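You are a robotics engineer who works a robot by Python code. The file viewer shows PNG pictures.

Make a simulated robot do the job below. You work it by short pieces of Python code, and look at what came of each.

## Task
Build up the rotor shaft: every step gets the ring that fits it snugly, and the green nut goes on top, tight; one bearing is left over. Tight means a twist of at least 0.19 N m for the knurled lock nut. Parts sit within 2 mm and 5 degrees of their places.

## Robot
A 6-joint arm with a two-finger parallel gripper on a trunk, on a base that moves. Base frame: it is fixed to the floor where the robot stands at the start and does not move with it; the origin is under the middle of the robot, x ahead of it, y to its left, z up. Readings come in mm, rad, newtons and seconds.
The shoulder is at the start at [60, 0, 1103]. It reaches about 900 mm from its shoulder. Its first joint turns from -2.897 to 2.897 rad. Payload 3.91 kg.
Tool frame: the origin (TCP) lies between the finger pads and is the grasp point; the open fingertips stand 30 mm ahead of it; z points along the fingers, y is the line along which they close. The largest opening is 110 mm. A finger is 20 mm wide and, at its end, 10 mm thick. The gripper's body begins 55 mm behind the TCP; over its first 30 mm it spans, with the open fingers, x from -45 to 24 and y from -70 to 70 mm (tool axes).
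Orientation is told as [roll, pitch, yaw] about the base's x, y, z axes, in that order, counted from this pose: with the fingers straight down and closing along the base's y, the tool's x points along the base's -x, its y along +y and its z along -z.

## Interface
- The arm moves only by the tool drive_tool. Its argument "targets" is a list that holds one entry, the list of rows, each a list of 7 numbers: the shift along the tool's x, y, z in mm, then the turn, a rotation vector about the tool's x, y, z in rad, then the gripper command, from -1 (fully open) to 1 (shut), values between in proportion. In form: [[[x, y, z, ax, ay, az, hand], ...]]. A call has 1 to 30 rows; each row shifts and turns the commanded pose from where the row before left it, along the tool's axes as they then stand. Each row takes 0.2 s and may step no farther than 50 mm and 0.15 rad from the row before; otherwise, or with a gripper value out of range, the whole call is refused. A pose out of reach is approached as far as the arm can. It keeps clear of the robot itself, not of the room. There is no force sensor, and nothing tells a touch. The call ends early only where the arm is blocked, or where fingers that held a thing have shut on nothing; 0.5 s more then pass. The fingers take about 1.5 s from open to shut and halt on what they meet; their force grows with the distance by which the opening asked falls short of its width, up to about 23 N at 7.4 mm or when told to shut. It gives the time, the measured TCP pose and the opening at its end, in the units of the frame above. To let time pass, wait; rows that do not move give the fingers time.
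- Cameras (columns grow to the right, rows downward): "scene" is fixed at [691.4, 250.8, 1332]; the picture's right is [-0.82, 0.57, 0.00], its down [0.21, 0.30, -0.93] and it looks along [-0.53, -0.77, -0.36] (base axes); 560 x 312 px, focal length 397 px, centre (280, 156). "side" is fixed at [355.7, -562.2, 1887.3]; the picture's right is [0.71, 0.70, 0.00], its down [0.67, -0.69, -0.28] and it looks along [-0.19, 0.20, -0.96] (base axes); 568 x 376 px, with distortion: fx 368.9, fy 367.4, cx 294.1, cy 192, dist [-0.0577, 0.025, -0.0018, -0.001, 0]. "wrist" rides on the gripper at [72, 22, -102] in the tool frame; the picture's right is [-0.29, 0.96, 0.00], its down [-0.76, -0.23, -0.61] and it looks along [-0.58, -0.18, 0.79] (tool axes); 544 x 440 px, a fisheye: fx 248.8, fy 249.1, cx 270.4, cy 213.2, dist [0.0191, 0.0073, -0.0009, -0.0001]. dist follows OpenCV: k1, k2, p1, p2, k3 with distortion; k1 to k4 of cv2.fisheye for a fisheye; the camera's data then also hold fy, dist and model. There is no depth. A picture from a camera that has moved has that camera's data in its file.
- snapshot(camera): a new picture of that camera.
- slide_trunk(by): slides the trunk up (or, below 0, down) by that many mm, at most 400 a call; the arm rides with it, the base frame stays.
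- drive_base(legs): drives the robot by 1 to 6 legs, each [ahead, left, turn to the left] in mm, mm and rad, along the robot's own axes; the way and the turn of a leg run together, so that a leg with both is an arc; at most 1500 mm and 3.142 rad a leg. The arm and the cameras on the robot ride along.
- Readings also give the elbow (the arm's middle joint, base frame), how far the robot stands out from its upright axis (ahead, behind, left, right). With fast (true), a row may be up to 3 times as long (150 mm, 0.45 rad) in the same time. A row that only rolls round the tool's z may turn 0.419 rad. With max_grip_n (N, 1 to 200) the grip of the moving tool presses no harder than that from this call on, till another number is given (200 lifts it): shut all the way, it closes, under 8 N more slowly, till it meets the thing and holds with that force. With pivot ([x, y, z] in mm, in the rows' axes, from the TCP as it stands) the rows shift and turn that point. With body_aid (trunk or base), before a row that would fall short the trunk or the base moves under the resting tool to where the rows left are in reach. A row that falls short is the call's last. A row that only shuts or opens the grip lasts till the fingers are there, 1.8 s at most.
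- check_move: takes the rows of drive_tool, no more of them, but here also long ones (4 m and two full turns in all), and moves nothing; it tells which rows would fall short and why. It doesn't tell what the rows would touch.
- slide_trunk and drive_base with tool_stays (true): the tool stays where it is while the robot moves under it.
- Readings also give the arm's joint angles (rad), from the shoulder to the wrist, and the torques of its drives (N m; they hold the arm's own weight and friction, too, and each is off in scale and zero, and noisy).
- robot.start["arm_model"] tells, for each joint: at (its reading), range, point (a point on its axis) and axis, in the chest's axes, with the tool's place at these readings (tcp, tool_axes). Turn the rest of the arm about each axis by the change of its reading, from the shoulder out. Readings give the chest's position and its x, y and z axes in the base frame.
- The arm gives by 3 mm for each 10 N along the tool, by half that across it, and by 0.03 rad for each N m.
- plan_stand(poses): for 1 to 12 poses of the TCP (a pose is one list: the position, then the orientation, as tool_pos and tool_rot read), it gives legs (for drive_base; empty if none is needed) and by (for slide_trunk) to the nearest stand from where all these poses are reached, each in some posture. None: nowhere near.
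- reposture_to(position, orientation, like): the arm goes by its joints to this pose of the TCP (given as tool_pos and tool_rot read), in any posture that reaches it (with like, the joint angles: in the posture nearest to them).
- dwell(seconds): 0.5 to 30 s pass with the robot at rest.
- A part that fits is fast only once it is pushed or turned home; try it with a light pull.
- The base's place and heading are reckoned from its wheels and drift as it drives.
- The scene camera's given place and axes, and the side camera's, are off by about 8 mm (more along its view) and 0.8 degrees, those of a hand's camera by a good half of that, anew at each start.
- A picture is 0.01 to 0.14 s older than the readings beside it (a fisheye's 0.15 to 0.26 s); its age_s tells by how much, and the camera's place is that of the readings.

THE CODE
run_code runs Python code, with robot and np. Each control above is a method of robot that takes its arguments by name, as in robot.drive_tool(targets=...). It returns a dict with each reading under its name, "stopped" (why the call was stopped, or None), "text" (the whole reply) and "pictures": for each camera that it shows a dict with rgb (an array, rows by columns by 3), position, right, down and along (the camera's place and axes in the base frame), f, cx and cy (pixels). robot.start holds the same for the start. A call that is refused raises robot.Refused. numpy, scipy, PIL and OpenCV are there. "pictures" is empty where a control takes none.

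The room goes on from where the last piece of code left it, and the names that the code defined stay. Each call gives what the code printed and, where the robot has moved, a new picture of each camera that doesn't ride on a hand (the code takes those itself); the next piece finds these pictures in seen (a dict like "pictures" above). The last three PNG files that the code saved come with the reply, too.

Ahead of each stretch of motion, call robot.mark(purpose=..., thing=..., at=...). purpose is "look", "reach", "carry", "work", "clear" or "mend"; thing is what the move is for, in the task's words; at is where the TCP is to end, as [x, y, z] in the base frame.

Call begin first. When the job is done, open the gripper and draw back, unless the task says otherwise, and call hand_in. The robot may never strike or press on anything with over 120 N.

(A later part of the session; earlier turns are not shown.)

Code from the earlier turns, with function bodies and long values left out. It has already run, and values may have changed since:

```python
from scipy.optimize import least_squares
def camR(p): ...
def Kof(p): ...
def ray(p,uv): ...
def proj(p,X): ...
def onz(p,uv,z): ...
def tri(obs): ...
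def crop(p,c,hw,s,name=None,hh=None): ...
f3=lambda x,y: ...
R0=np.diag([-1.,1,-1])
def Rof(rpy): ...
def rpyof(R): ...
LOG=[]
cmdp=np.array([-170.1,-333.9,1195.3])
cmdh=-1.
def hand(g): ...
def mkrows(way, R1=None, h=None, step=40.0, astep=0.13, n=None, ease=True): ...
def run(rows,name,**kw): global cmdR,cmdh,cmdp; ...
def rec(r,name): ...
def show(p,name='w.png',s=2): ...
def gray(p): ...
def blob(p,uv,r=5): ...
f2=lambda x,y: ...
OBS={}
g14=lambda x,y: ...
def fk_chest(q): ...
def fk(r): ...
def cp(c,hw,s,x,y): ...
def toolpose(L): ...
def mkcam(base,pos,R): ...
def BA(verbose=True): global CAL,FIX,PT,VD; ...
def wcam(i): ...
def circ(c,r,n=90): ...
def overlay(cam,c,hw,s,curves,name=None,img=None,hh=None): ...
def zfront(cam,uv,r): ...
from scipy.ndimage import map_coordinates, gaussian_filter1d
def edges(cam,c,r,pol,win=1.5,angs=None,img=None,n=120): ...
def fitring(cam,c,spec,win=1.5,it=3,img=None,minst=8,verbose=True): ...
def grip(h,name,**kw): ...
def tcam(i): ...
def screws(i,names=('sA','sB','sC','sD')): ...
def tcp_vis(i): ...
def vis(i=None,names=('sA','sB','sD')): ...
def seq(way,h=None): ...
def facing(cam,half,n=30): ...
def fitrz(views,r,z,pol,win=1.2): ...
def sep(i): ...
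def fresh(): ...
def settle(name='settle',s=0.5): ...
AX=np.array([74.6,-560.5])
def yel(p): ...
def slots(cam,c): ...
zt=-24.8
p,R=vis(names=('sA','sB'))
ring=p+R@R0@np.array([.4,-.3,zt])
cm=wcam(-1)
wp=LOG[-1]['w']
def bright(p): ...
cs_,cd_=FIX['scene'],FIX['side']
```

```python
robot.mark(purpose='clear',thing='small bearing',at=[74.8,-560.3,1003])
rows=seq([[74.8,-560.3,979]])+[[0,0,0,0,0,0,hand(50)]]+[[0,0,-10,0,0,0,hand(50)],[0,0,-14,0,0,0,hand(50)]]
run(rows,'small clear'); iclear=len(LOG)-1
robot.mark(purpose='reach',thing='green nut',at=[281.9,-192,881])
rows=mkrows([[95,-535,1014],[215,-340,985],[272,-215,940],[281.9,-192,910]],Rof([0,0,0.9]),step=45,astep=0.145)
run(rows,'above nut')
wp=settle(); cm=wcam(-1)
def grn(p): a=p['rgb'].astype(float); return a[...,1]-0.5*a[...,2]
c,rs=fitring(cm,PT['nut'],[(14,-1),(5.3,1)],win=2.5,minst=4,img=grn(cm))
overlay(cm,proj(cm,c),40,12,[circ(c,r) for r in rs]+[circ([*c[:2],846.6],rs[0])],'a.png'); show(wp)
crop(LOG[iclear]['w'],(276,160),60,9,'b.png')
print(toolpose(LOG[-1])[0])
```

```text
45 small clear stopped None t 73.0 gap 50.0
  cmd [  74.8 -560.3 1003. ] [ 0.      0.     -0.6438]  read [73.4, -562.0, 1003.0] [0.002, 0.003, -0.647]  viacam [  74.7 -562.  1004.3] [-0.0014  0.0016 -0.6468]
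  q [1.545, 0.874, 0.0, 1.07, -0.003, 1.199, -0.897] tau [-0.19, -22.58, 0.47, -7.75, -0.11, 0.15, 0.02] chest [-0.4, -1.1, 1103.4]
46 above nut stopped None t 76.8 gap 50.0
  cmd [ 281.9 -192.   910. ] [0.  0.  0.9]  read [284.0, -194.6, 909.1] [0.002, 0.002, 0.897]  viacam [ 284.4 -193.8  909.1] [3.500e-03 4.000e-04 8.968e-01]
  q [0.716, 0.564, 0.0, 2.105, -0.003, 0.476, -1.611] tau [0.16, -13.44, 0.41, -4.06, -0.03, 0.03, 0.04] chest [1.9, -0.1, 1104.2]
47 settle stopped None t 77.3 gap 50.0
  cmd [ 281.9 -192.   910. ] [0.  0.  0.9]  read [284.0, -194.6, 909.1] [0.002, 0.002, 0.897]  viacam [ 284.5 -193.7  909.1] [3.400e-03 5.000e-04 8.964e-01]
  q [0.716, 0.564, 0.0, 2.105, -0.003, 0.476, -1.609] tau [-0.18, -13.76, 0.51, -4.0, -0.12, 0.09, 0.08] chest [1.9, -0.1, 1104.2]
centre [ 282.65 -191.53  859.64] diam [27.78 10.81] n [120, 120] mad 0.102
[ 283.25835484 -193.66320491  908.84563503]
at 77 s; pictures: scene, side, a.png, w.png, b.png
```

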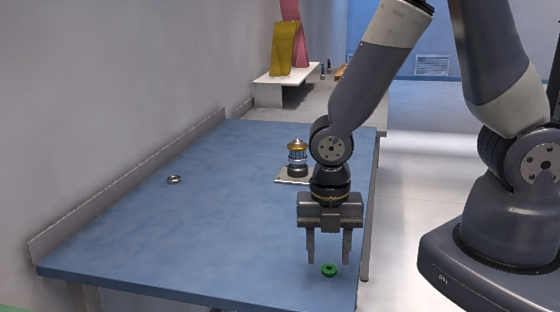

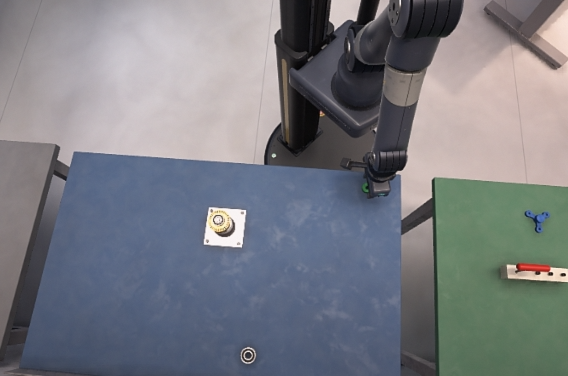

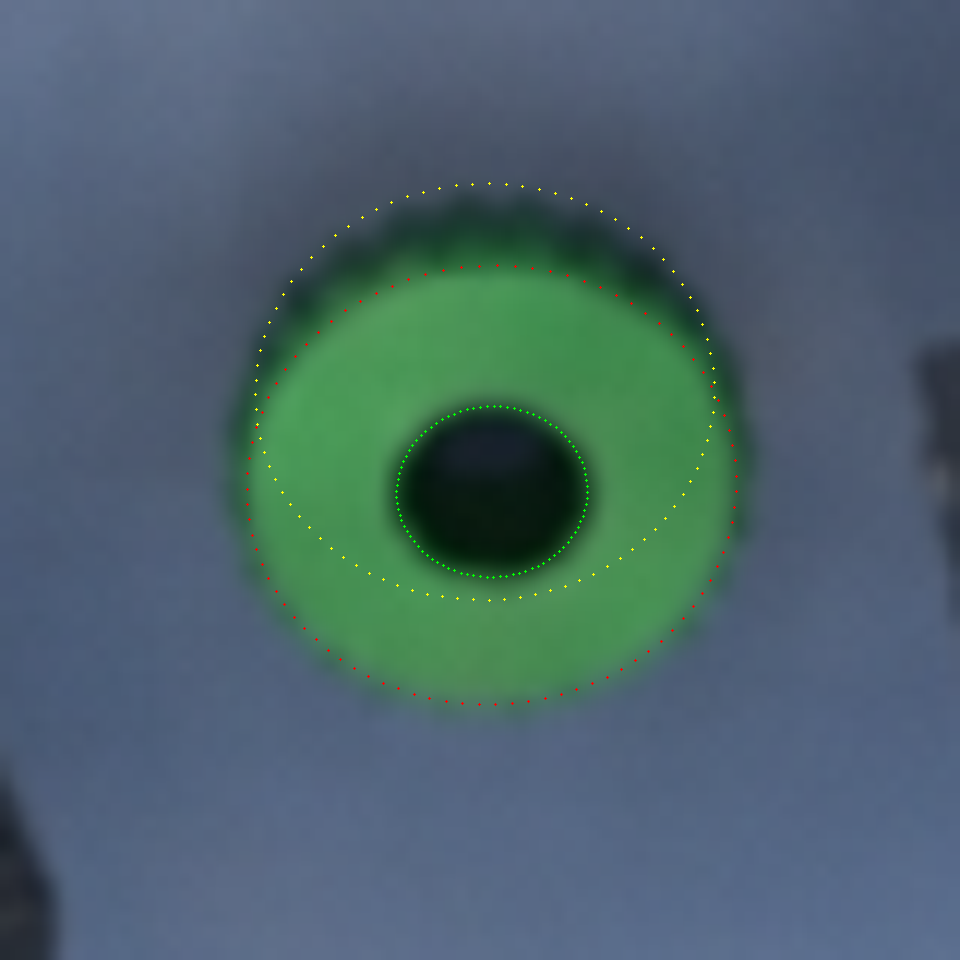

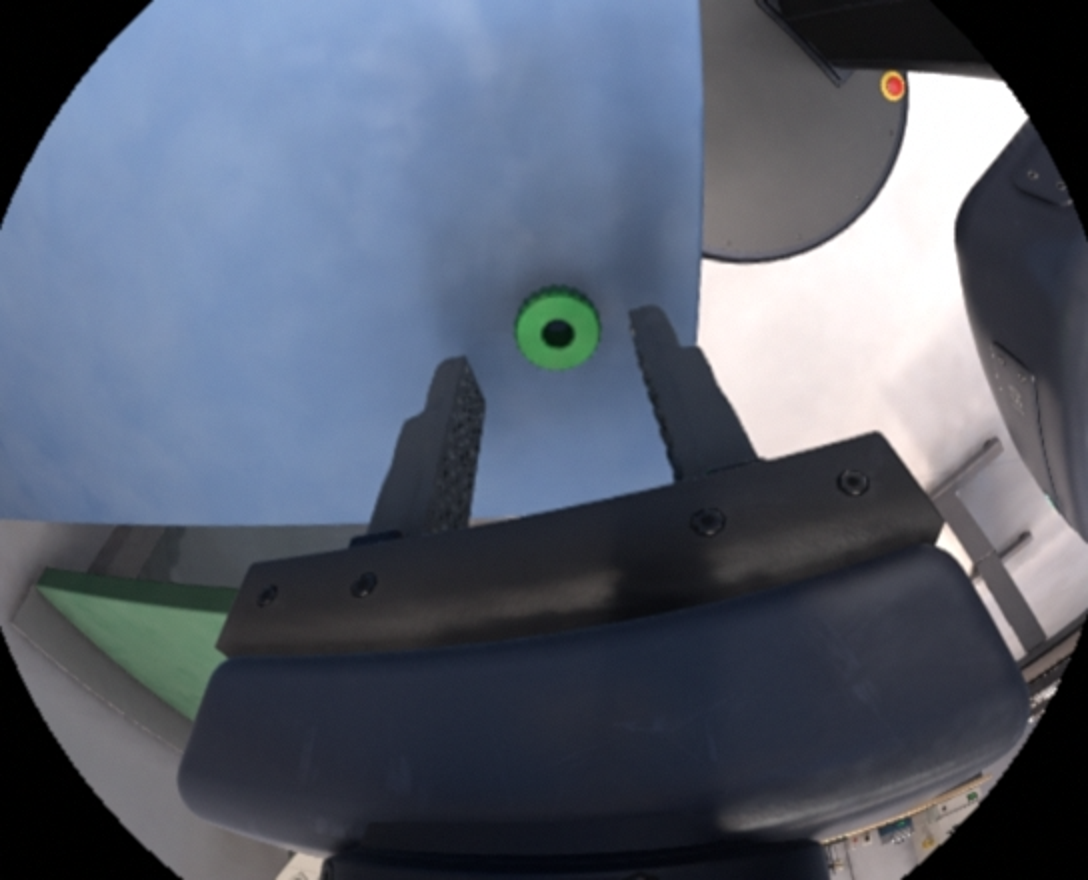

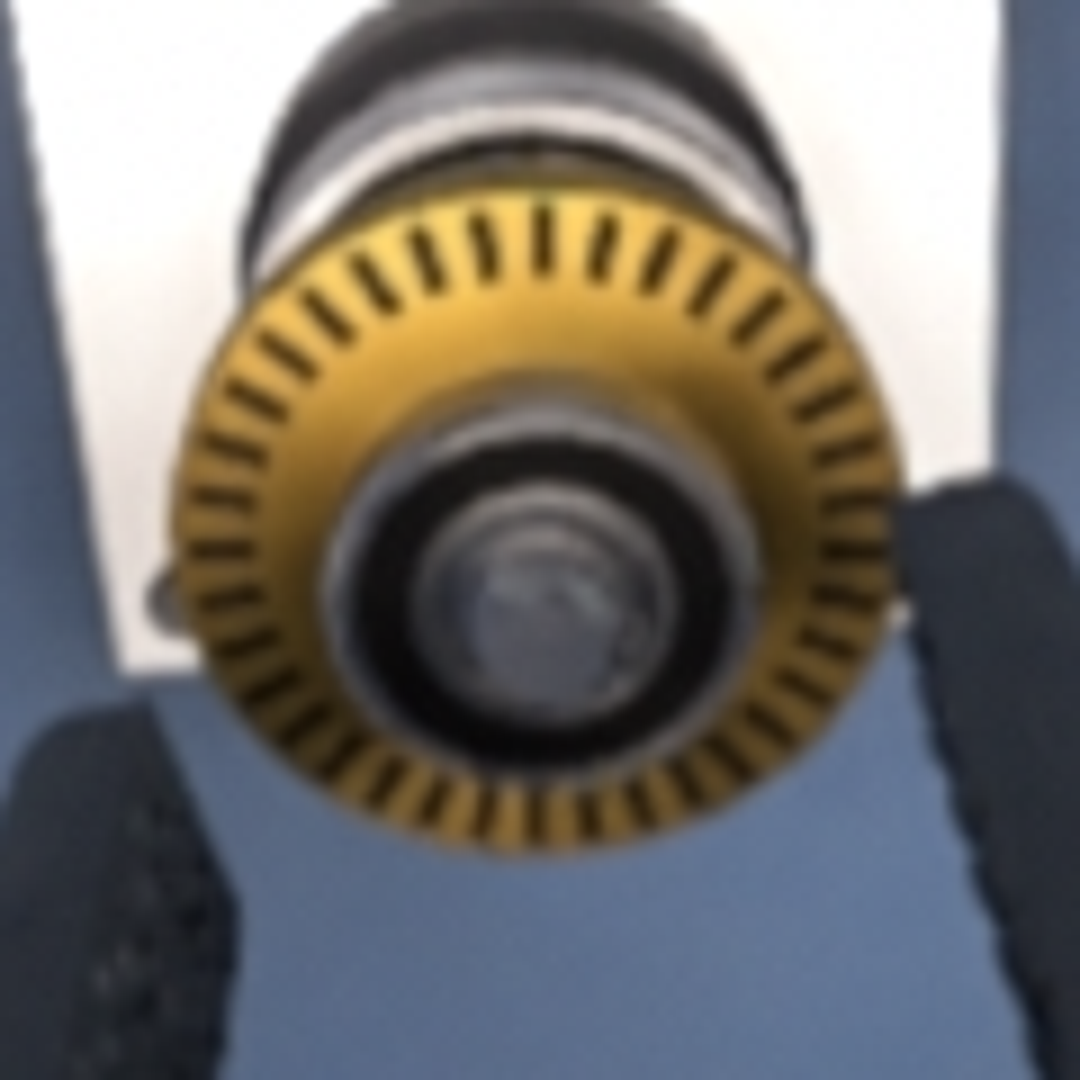

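```python
OBS[47]={'nut':proj(cm,c)}
BA(False); p,R=tcp_vis(47); print(PT['nut'],p,CAL[0])
d=PT['nut'][:2]-p[:2]
run(mkrows([[*(cmdp[:2]+0.55*d),882]],step=11),'at nut')
wp=settle(); cm=wcam(-1); p=toolpose(LOG[-1])[0]; print(p)
c,rs=fitring(cm,PT['nut'],[(14,-1),(5.3,1)],win=2.5,minst=4,img=grn(cm))
zt=PT['nut'][2]-p[2]
c,rs=fitring(tcam(-1),[0,0,zt],[(14,-1),(5.3,1)],win=2.5,minst=4,img=grn(cm))
crop(wp,(276,180),70,7,'a.png')
crop(robot.snapshot(camera='scene')['pictures']['scene'],(329,262),28,14,'b.png')
```

```text
[ 282.17759316 -191.75654128  859.88524143] [ 283.04104157 -193.75629364  908.73559567] [  72.46886718   18.03043105 -103.48402573]
48 at nut stopped None t 78.6 gap 50.0
  cmd [ 281.4 -190.9  882. ] [0.  0.  0.9]  read [282.3, -192.4, 880.1] [0.002, 0.002, 0.897]  viacam [ 283.2 -191.2  881.1] [3.300e-03 2.000e-04 8.972e-01]
  q [0.714, 0.656, 0.0, 2.11, -0.003, 0.379, -1.607] tau [-0.8, -14.31, 0.14, -3.35, -0.11, 0.04, 0.1] chest [2.0, -0.1, 1104.2]
49 settle stopped None t 79.1 gap 50.0
  cmd [ 281.4 -190.9  882. ] [0.  0.  0.9]  read [282.5, -192.5, 880.2] [0.002, 0.002, 0.897]  viacam [ 283.4 -191.3  881.2] [2.900e-03 2.000e-04 8.973e-01]
  q [0.714, 0.654, 0.0, 2.11, -0.003, 0.379, -1.607] tau [-0.08, -15.05, 0.51, -3.03, -0.1, 0.1, 0.09] chest [2.0, -0.1, 1104.2]
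[ 282.37761642 -191.98950903  881.37141685]
centre [ 282.7  -191.41  859.89] diam [27.85 11.01] n [120, 120] mad 0.149
centre [  0.69   0.06 -21.49] diam [27.88 11.02] n [120, 120] mad 0.15
at 79 s; pictures: scene, side, a.png, b.png
```

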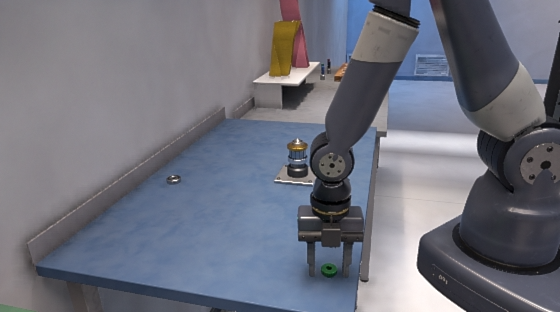

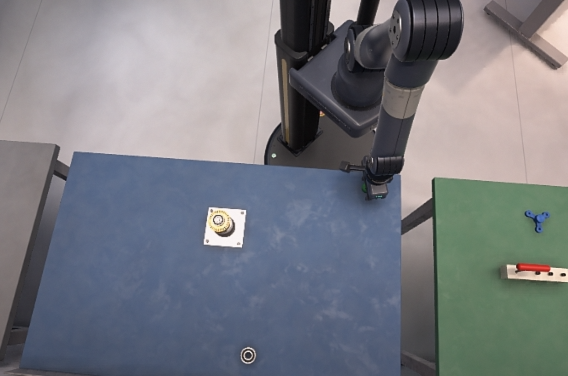

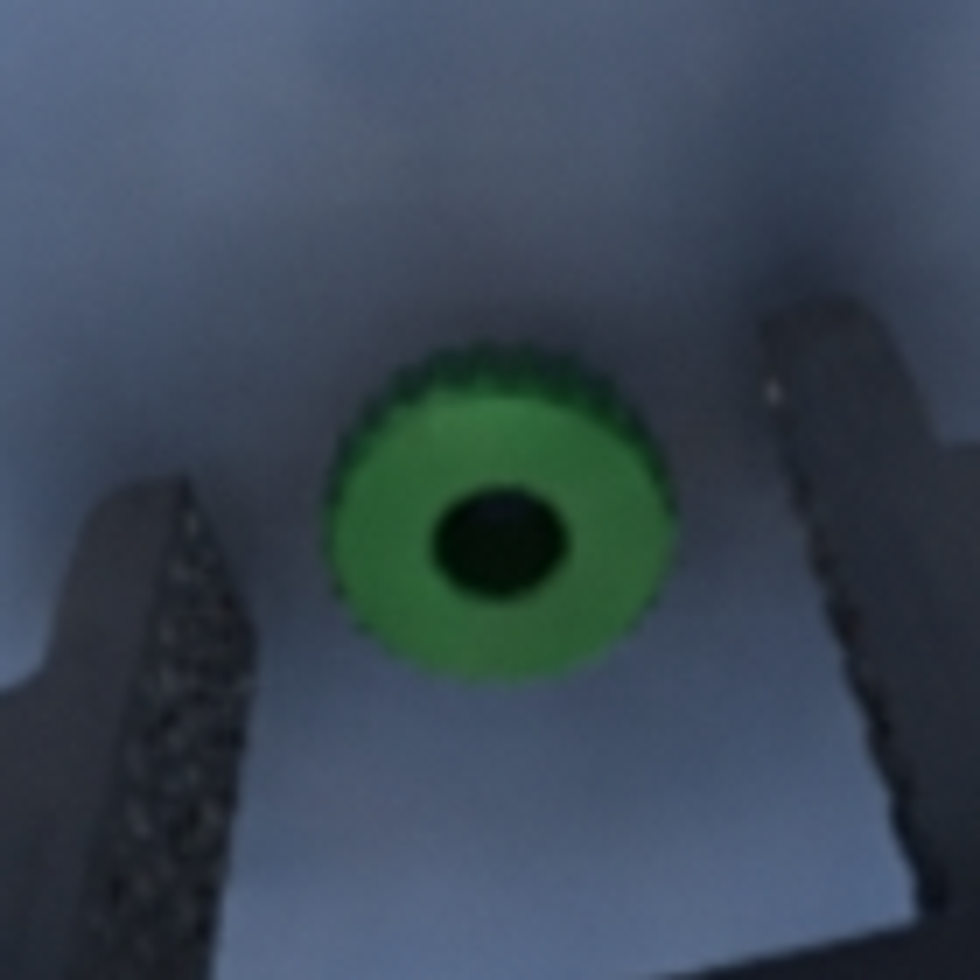

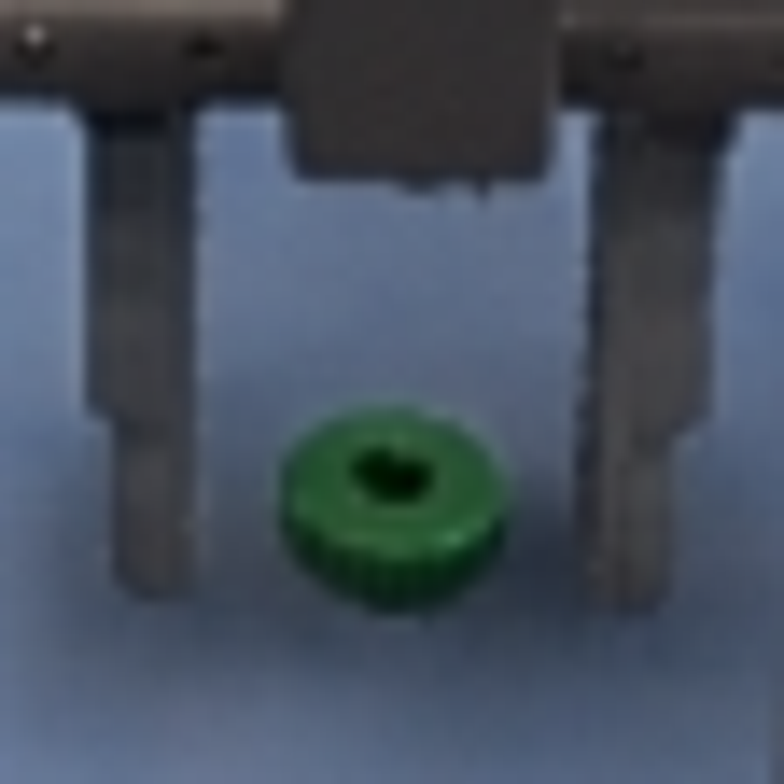

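```python
wp=grip(1,'grip nut')
c,rs=fitring(tcam(-1),[0,0,zt],[(5.5,1)],win=2.5,minst=4,img=grn(wp))
if 26<LOG[-1]['r']['finger_gap']<32:
    robot.mark(purpose='carry',thing='green nut',at=[74.6,-560.5,994])
    run(mkrows([[279,-199,915],[205,-350,1000],[95,-525,1018],[75,-560,1002.5]],Rof([0,0,1.27]),step=42),'nut above')
    wp=settle()
    cn,rs=fitring(tcam(-1),[0,0,zt],[(5.5,1)],win=2.5,minst=4,img=grn(wp))
    p,R=vis(names=('sA','sD')); ring=p+R@R0@cn; print('ring',ring)
    cm=wcam(-1); show(wp)
    overlay(cm,proj(cm,[*AX,962]),60,9,[circ([*AX,962.9],3.5,30),circ([*ring[:2],962.9],3.5,30),circ(ring,5.5,50),circ([*AX,944],24.8,80),circ([*AX,955.3],13.7,80)],'a.png')
    print(LOG[-1]['r']['text'])
```

```text
50 grip nut stopped None t 79.8 gap 28.9
  cmd [ 281.4 -190.9  882. ] [0.  0.  0.9]  read [282.4, -192.2, 880.6] [0.002, 0.002, 0.897]  viacam [ 283.3 -191.   881.6] [3.600e-03 5.000e-04 8.973e-01]
  q [0.712, 0.654, 0.0, 2.11, -0.005, 0.38, -1.606] tau [-0.37, -14.69, 0.32, -3.38, -0.14, 0.08, 0.08] chest [1.9, -0.1, 1104.2]
centre [  0.39  -0.12 -21.49] diam [10.83] n [120] mad 0.099
51 nut above stopped None t 84.2 gap 28.9
  cmd [  75.  -560.  1002.5] [0.   0.   1.27]  read [74.6, -562.0, 1003.2] [0.001, -0.002, 1.269]  viacam [  76.1 -560.4 1003. ] [ 0.0025 -0.004   1.269 ]
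  q [1.545, 0.874, 0.0, 1.072, 0.0, 1.197, -2.813] tau [-0.4, -22.94, 0.45, -8.1, -0.09, 0.19, 0.07] chest [-0.7, -1.0, 1103.6]
52 settle stopped None t 84.7 gap 28.9
  cmd [  75.  -560.  1002.5] [0.   0.   1.27]  read [74.9, -562.2, 1003.5] [0.001, -0.002, 1.269]  viacam [  76.4 -560.7 1003.4] [ 0.0027 -0.0046  1.2691]
  q [1.543, 0.874, 0.0, 1.072, 0.0, 1.199, -2.813] tau [-0.45, -22.88, 0.29, -7.92, -0.1, 0.11, 0.08] chest [-0.7, -1.1, 1103.6]
centre [  0.55  -0.38 -21.49] diam [10.97] n [120] mad 0.199
  sA [0.16 1.33 0.  ] [4.67];  sD [0.25 1.42 0.  ] [4.74];
  vis tcp [  75.99 -561.22 1003.27] kin [  76.13 -560.65 1003.34] shaft [  73.88 -560.1   859.21] [  74.47 -560.21  963.27]
ring [  76.50354338 -560.72708137  981.78655844]
t: 84.7
tool_pos: [74.9, -562.2, 1003.5]
tool_rot: [0.001, -0.002, 1.269]
finger_gap: 28.9
joint angles: [1.543, 0.874, 0.0, 1.072, 0.0, 1.199, -2.813]
joint torques: [-0.45, -22.88, 0.29, -7.92, -0.1, 0.11, 0.08]
elbow: [69.0, -257.8, 1359.1]
trunk travel left (down, up): [-543.0, 47.0]
robot x, y, heading: [2.4, -0.3, -0.001]
stands out: [296.0, 296.0, 296.0, 651.0]
chest position: [-0.7, -1.1, 1103.6]
chest axes: [[1.0, 0.0, 0.0003], [0.0, 1.0, 0.001], [-0.0003, -0.001, 1.0]]
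at 85 s; pictures: scene, side, w.png, a.png
```

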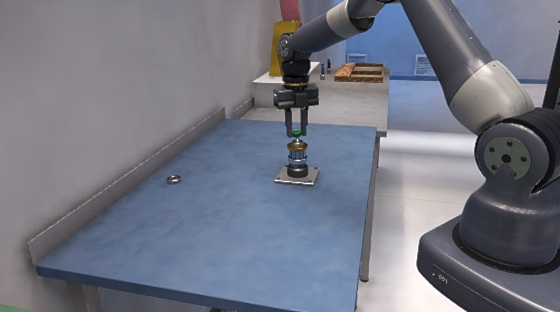

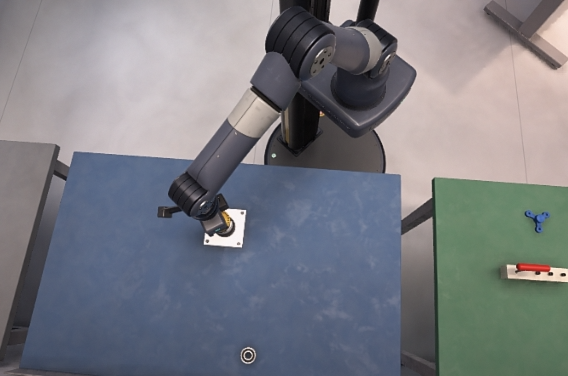

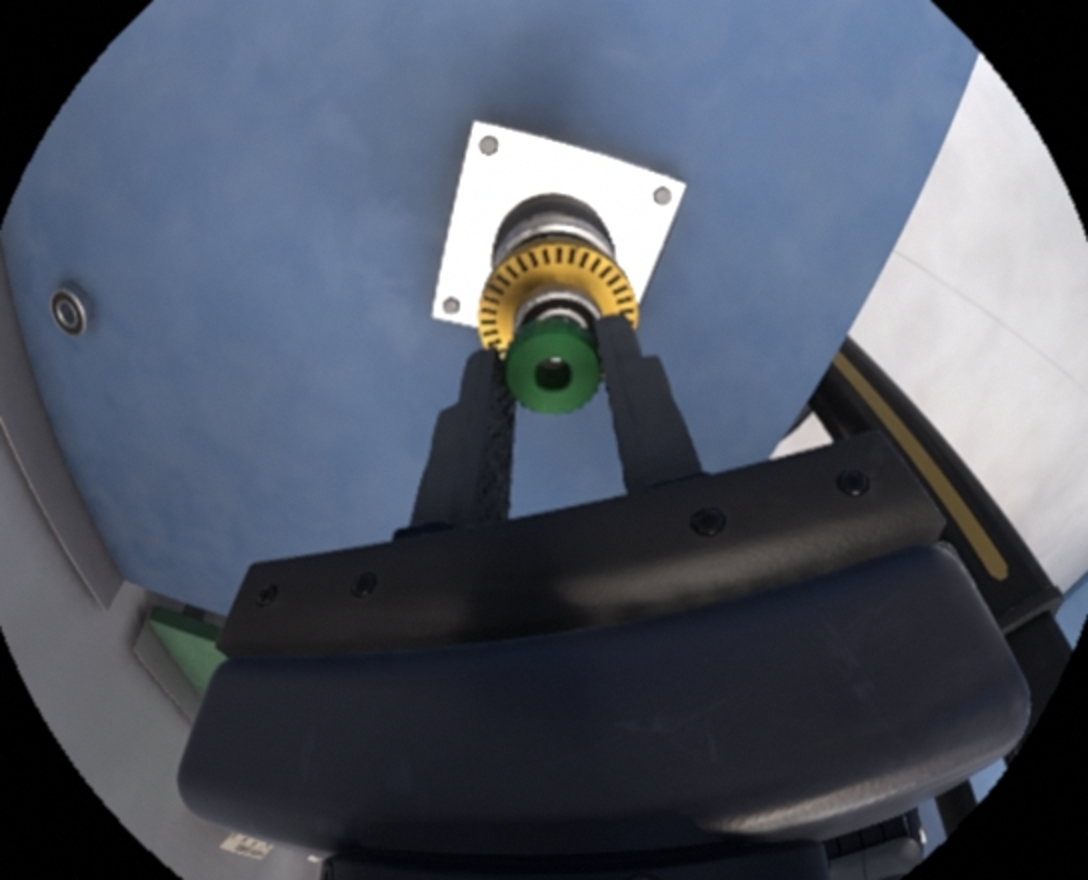

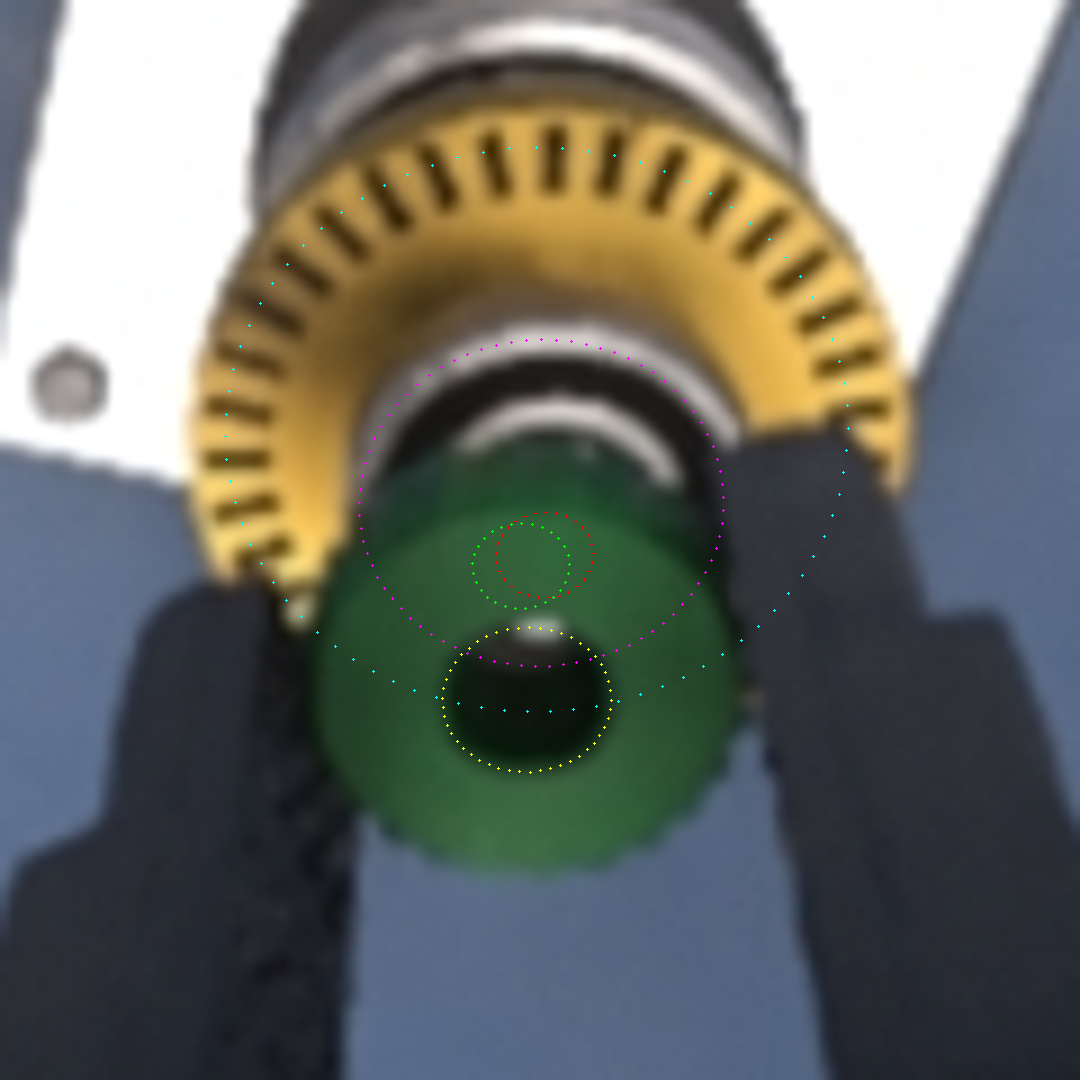

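```python
def slotfit(cam,c,amid,half,rad=None):
    c=np.array(c,float); G=cam['rgb'][...,0].astype(float); n=36
    for it in range(3):
        def pol(r,a): uv=proj(cam,np.c_[c[0]+r*np.cos(a),c[1]+r*np.sin(a),np.full(len(a),c[2])]); return map_coordinates(G,uv.T[::-1],order=1)
        a=amid+np.linspace(-half,half,700); v=np.log(pol(24.8,a)); v=v-gaussian_filter1d(v,30)
        ph=(np.pi-np.angle((v*np.exp(-1j*n*a)).sum()))/n; out=[];ks=[]
        for k in range(n):
            a0=ph+k*2*np.pi/n
            if abs(np.angle(np.exp(1j*(a0-amid))))>half: continue
            aa=a0+np.linspace(-np.pi/n,np.pi/n,41); v=pol(24.8,aa); d=np.clip((v.max()-v)/np.ptp(v)-.3,0,1); a1=(d*aa).sum()/d.sum()
            rr=np.arange(20,28.4,0.1); o=np.ones(len(rr))
            d=np.clip(1-pol(rr,a1*o)/(0.5*pol(rr,(a1+np.pi/n)*o)+0.5*pol(rr,(a1-np.pi/n)*o)),0,1); d=np.clip(d/d.max()-.3,0,.4)
            r=(d*rr).sum()/d.sum(); out.append([c[0]+r*np.cos(a1),c[1]+r*np.sin(a1),c[2]]);ks.append(k)
        uv=proj(cam,out);ks=np.array(ks)
        def f(x):
            r=rad or x[2]; z=x[2] if rad else c[2]; a=x[3]+ks*2*np.pi/n
            return (proj(cam,np.c_[x[0]+r*np.cos(a),x[1]+r*np.sin(a),np.full(len(a),z)])-uv).ravel()
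        s=least_squares(f,[c[0],c[1],c[2] if rad else 24.8,ph],loss='soft_l1',f_scale=.2); c[:2]=s.x[:2]
        if rad: c[2]=s.x[2]
    return s.x.round(3),np.median(abs(s.fun)).round(3)
print(CAL[0])
am=np.arctan2(18,-72)
print('disc in hand',slotfit(tcam(34),[.5,-.3,-24.7],am,3.1))
RS=slotfit(tcam(34),[.5,-.3,-24.7],am,3.1)[0][2]
print('disc at small press',slotfit(tcam(44),[.4,-.3,-36],am+.15,1.15,RS), slotfit(tcam(44),[.4,-.3,-36.1],am+.15,1.15))
print('now',slotfit(tcam(52),[0,2,-59],am+.15,1.35,RS),slotfit(tcam(52),[0,2,-59.2],am+.15,1.35))
an=am+np.linspace(-.9,.9,40)
fitring(tcam(52),[0,2,-47.9],[(13.7,1,an),(9.9,-1,an)],win=1.3)
fitring(tcam(44),[0,0,-24.8],[(13.6,1),(9.9,-1)],win=1.6,minst=4)
cn,rs=fitring(tcam(52),[0,0,zt],[(5.5,1)],win=2.5,minst=4,img=grn(wp))
cm=wcam(52);fitring(cm,onz(cm,f2(66,312),858.5),[(17,1),(12,-1),(8.5,1)],win=1.6,minst=4)
```

```text
[  72.58397009   18.10439168 -103.79025177]
disc in hand (array([ 0.484, -0.196, 24.864,  0.055]), np.float64(0.094))
disc at small press (array([  0.059,  -0.15 , -34.896,   0.059]), np.float64(0.081)) (array([ 0.695, -0.319, 25.083,  0.058]), np.float64(0.081))
now (array([ 1.0150e+00,  2.0830e+00, -5.8746e+01,  5.8000e-02]), np.float64(0.101)) (array([ 1.221,  2.042, 24.932,  0.058]), np.float64(0.097))
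centre [  1.45   2.12 -47.9 ] diam [27.64 20.3 ] n [40, 38] mad 0.053
centre [  0.29  -0.22 -24.8 ] diam [27.71 19.7 ] n [120, 113] mad 0.098
centre [  0.5   -0.33 -21.49] diam [11.] n [120] mad 0.197
centre [ 368.27 -747.65  858.5 ] diam [33.74 23.57 15.53] n [120, 120, 115] mad 0.198
at 85 s; pictures: none, as the robot has not moved
```

```python
def nutvis(i=-1,z0=None):
    tc=tcam(i); p=toolpose(LOG[i])[0]
    d=slotfit(tc,[.5,0,944.5-p[2]],am+.15,1.15,RS)
    d2=slotfit(tc,[.5,0,944.6-p[2]],am+.15,1.15)
    cn,rs=fitring(tc,[0.5,-.3,zt],[(5.5,1)],win=2.0,minst=4,img=grn(tc),verbose=False)
    print('  kin',p.round(2),'disc',d,d2[0],'nut',cn.round(2),(2*rs).round(2)); return d[0],cn
run(seq([[74.2,-559.5,1001.5],[73.4,-559.1,1000],[73.4,-559.1,998.5]]),'nut at tip')
wp=settle(); nutvis()
crop(wp,(276,170),60,9,'a.png')
crop(robot.snapshot(camera='scene')['pictures']['scene'],(297,145),24,16,'b.png')
```

```text
53 nut at tip stopped None t 85.8 gap 28.9
  cmd [  73.4 -559.1  998.5] [0.   0.   1.27]  read [70.6, -561.0, 999.1] [0.001, -0.002, 1.269]  viacam [  73.2 -560.6  999.5] [ 7.0000e-04 -5.5000e-03  1.2703e+00]
  q [1.548, 0.878, 0.0, 1.08, 0.0, 1.187, -2.817] tau [-0.64, -22.91, 0.41, -7.58, -0.17, 0.02, 0.11] chest [-0.7, -1.1, 1103.6]
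54 settle stopped None t 86.3 gap 28.9
  cmd [  73.4 -559.1  998.5] [0.   0.   1.27]  read [70.7, -560.9, 999.0] [0.001, -0.002, 1.269]  viacam [  73.3 -560.6  999.4] [ 7.0000e-04 -5.6000e-03  1.2704e+00]
  q [1.548, 0.878, 0.0, 1.08, 0.0, 1.187, -2.817] tau [-0.2, -23.26, 0.31, -7.96, -0.13, 0.1, 0.04] chest [-0.7, -1.1, 1103.6]
  kin [  73.06 -559.92  998.82] disc (array([  1.034,  -0.804, -54.472,   0.057]), np.float64(0.09)) [ 0.916 -0.773 24.824  0.057] nut [  0.26  -0.46 -21.49] [11.26]
at 86 s; pictures: scene, side, a.png, b.png
```

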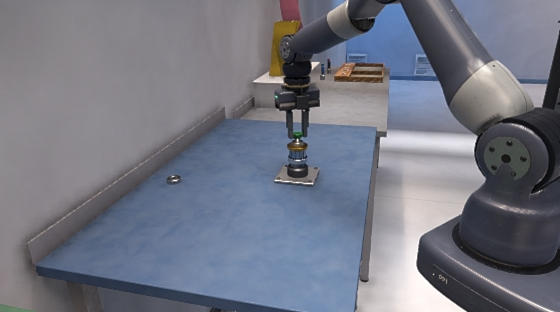

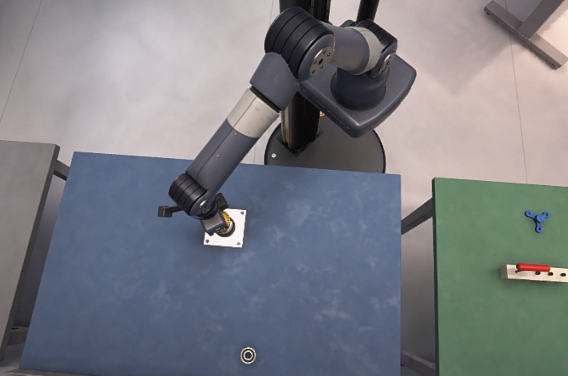

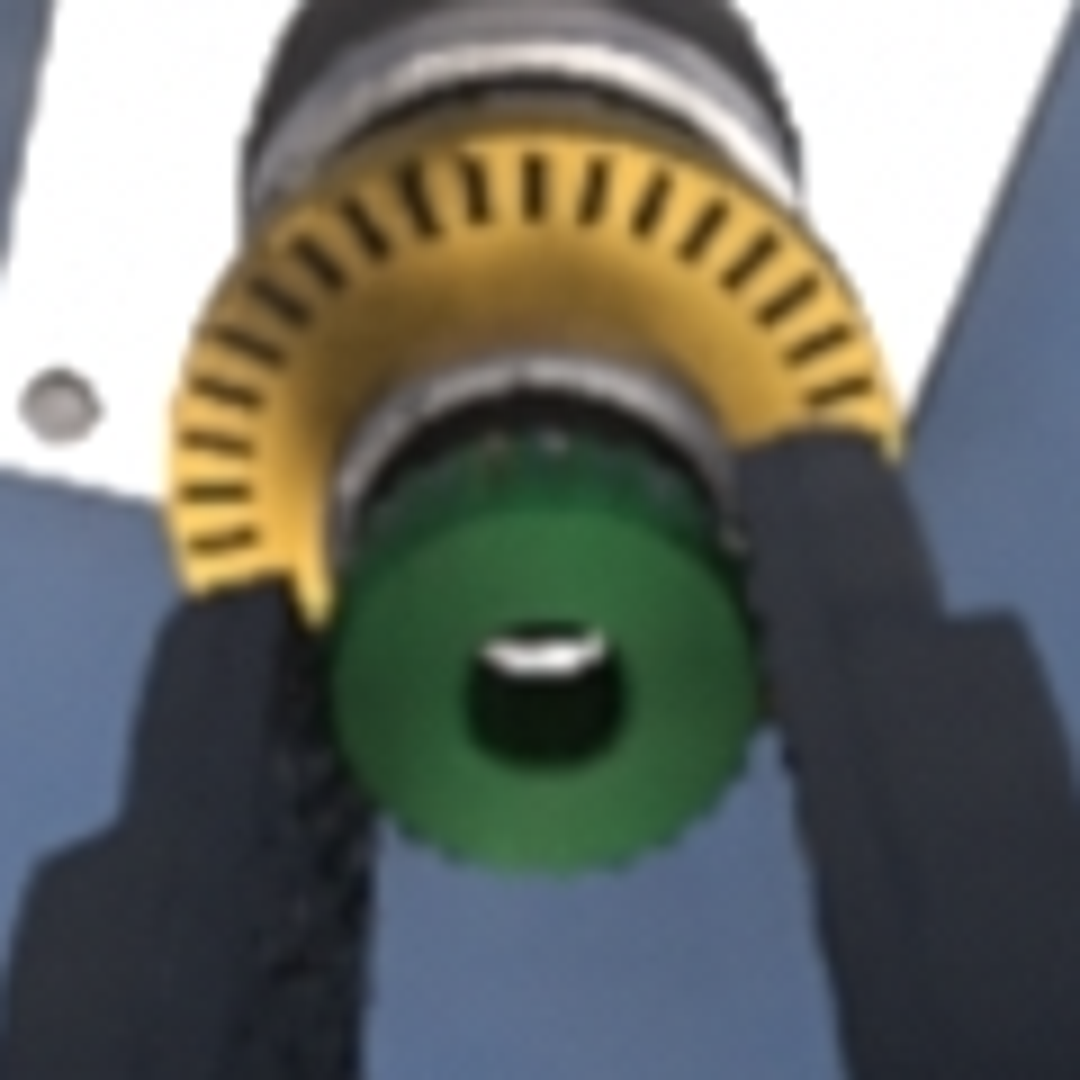

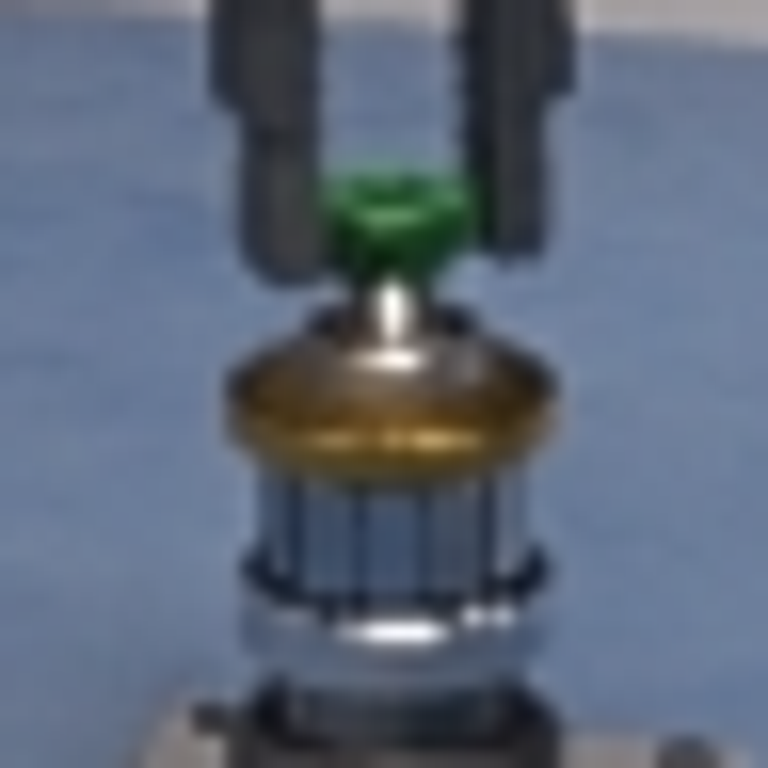

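```python
run(seq([[73.8,-559.0,z] for z in [997,995.5,994,993,992]]),'nut on thread')
wp=settle(); nutvis()
crop(wp,(276,170),60,9,'a.png')
crop(robot.snapshot(camera='scene')['pictures']['scene'],(297,145),24,16,'b.png')
```

```text
55 nut on thread stopped None t 87.3 gap 28.8
  cmd [  73.8 -559.   992. ] [0.   0.   1.27]  read [72.6, -560.8, 995.8] [0.001, -0.001, 1.269]  viacam [  76.3 -560.5  997.2] [ 0.0015 -0.0038  1.2671]
  q [1.546, 0.881, 0.0, 1.082, -0.002, 1.18, -2.815] tau [-0.81, -16.83, 0.57, -5.26, 0.09, -0.24, 0.08] chest [-0.8, -0.5, 1103.7]
56 settle stopped None t 87.8 gap 28.8
  cmd [  73.8 -559.   992. ] [0.   0.   1.27]  read [72.6, -560.8, 995.8] [0.001, -0.001, 1.271]  viacam [  76.3 -560.4  997.1] [ 0.0014 -0.0037  1.2679]
  q [1.546, 0.881, 0.0, 1.082, -0.002, 1.18, -2.817] tau [-0.75, -17.45, 0.5, -5.53, 0.08, -0.11, 0.12] chest [0.5, 0.1, 1103.1]
  kin [  74.34 -560.2   996.64] disc (array([  0.617,  -0.484, -52.349,   0.056]), np.float64(0.084)) [ 0.472 -0.447 24.815  0.056] nut [  1.05  -0.28 -21.49] [10.99]
at 88 s; pictures: scene, side, a.png, b.png
```

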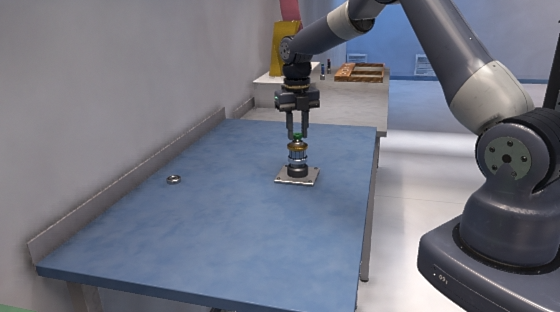

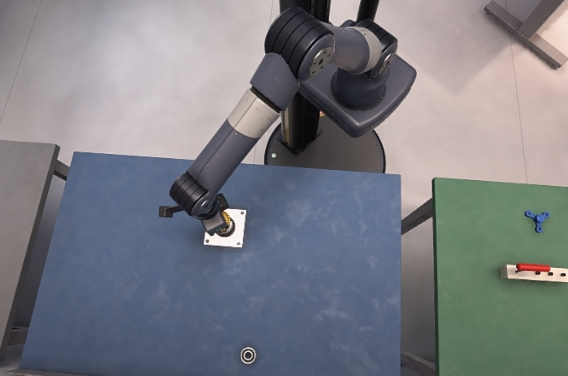

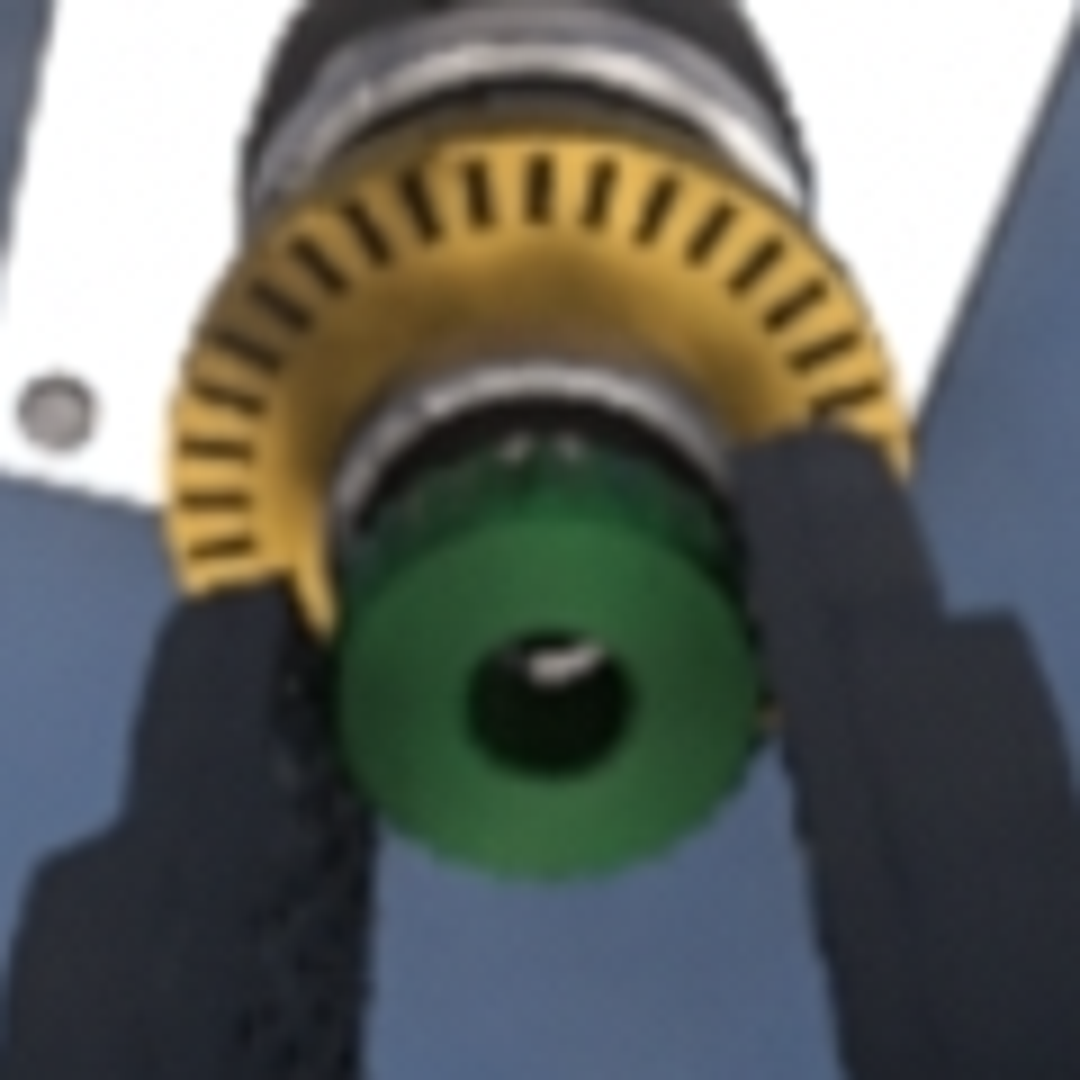

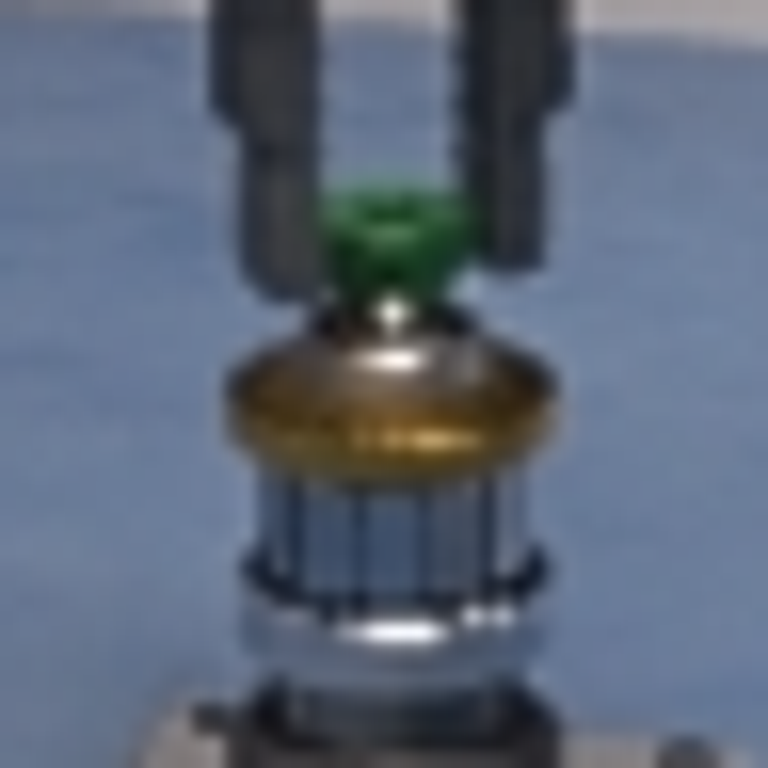

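```python
def roll(a,h=None,step=0.36):
    n=int(np.ceil(abs(a)/step)); return [[0,0,0,0,0,a/n,cmdh if h is None else h]]*n
robot.mark(purpose='work',thing='green nut',at=[74.2,-559.9,990])
run(roll(2.8),'turn 1a'); nutvis()
crop(LOG[-1]['w'],(276,170),60,9,'a.png')
crop(robot.snapshot(camera='scene')['pictures']['scene'],(297,145),24,16,'b.png')
```

```text
57 turn 1a stopped None t 89.9 gap 28.8
  cmd [  73.8 -559.   992. ] [ 0.    0.   -1.53]  read [72.8, -561.6, 995.5] [0.0, -0.001, -1.525]  viacam [  74.3 -560.5  996.3] [-0.     -0.0026 -1.5265]
  q [1.546, 0.881, 0.0, 1.086, 0.0, 1.173, -0.021] tau [-1.27, -18.2, 0.41, -5.4, 0.33, 0.39, 0.14] chest [0.4, -0.3, 1103.1]
  kin [  74.33 -560.3   995.52] disc (array([ 4.8900e-01, -4.2000e-02, -5.0856e+01,  2.5000e-02]), np.float64(0.072)) [ 0.519 -0.049 24.874  0.025] nut [  1.15  -0.31 -21.49] [10.78]
at 90 s; pictures: scene, side, a.png, b.png
```

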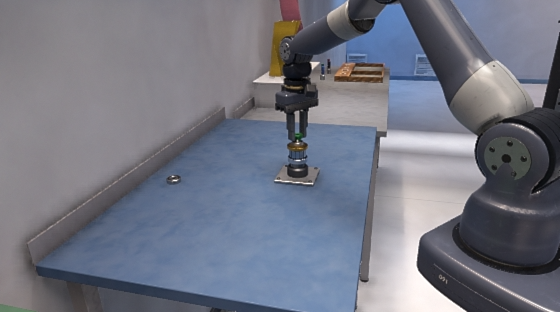

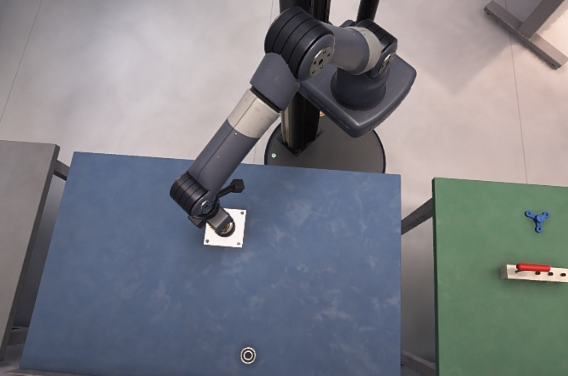

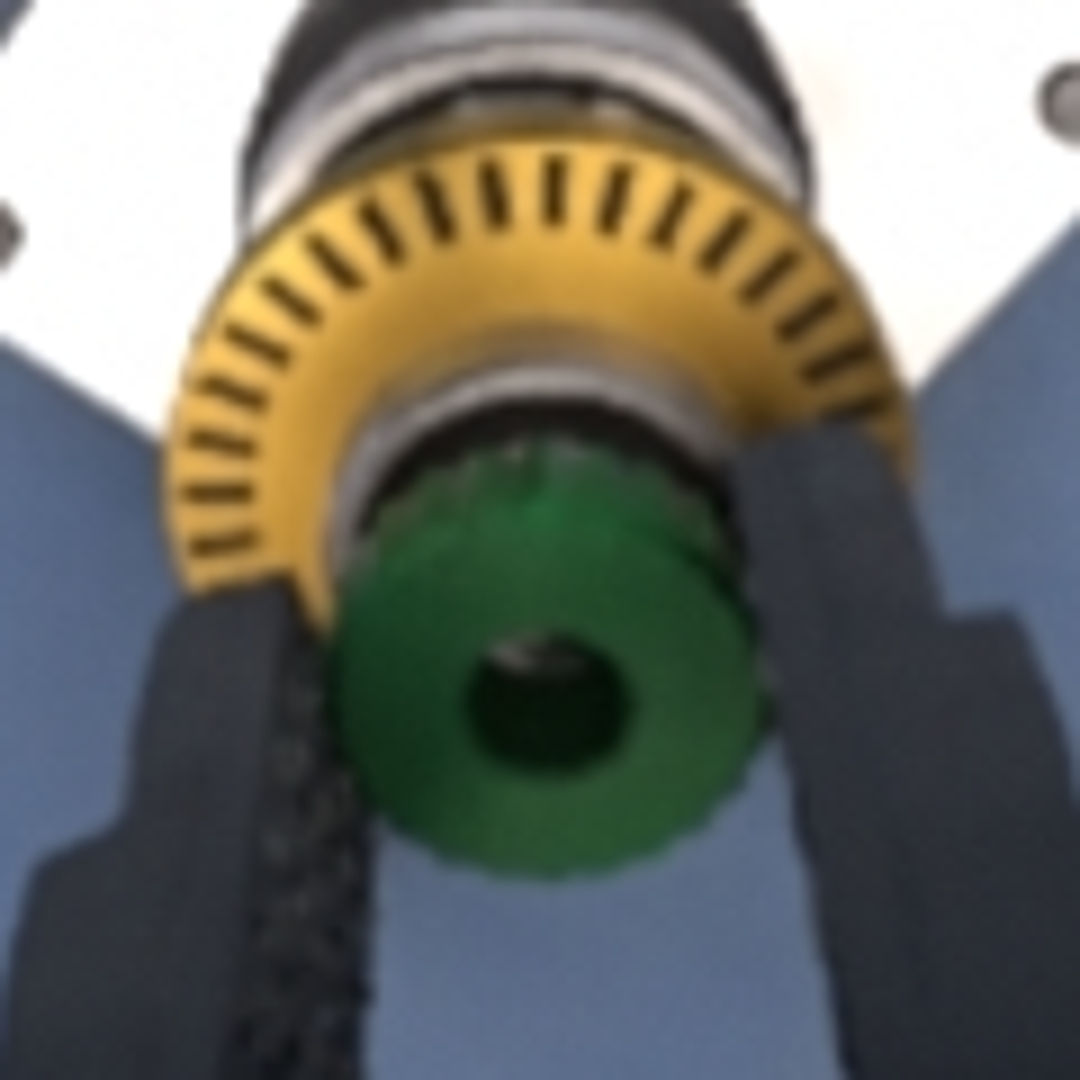

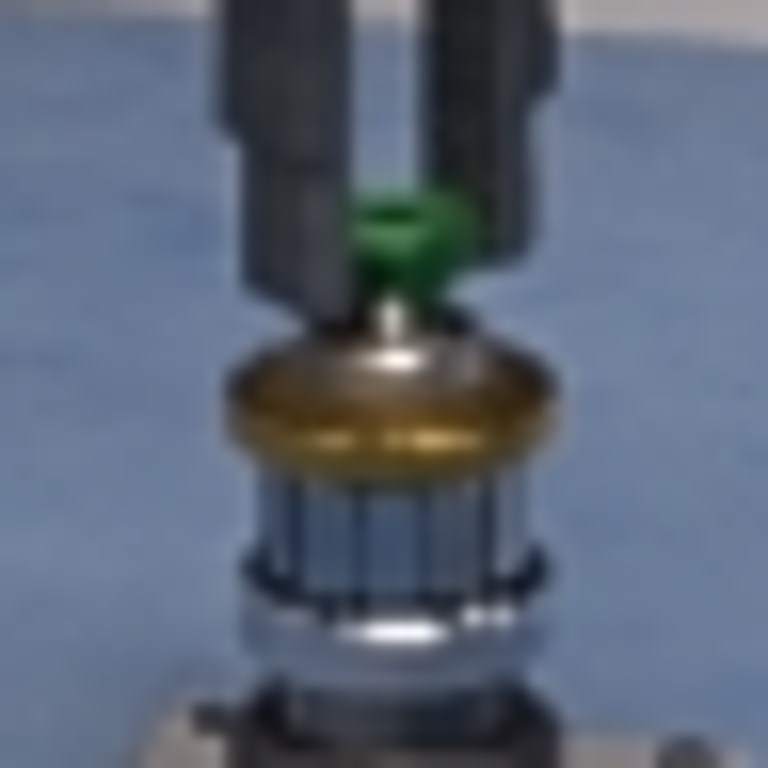

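```python
rows=roll(2.86); print(robot.check_move(targets=[rows])['text'])
run(rows,'turn 1b'); nutvis()
crop(LOG[-1]['w'],(276,170),60,9,'a.png')
crop(robot.snapshot(camera='scene')['pictures']['scene'],(297,145),24,16,'b.png')
```

```text
every row is in reach
58 turn 1b stopped None t 91.9 gap 28.7
  cmd [  73.8 -559.   992. ] [0.     0.     1.8932]  read [72.4, -560.4, 994.5] [-0.001, -0.004, 1.901]  viacam [  73.3 -560.4  995.9] [-8.0000e-04 -5.3000e-03  1.9004e+00]
  q [1.546, 0.885, 0.0, 1.082, -0.002, 1.18, 2.836] tau [-1.69, -19.72, 0.46, -7.43, 0.3, -0.27, 0.15] chest [0.3, -0.0, 1103.1]
  kin [  73.85 -559.84  994.66] disc (array([  0.455,  -0.311, -50.35 ,   0.089]), np.float64(0.045)) [ 0.317 -0.275 24.817  0.089] nut [  1.27  -0.54 -21.49] [10.92]
at 92 s; pictures: scene, side, a.png, b.png
```

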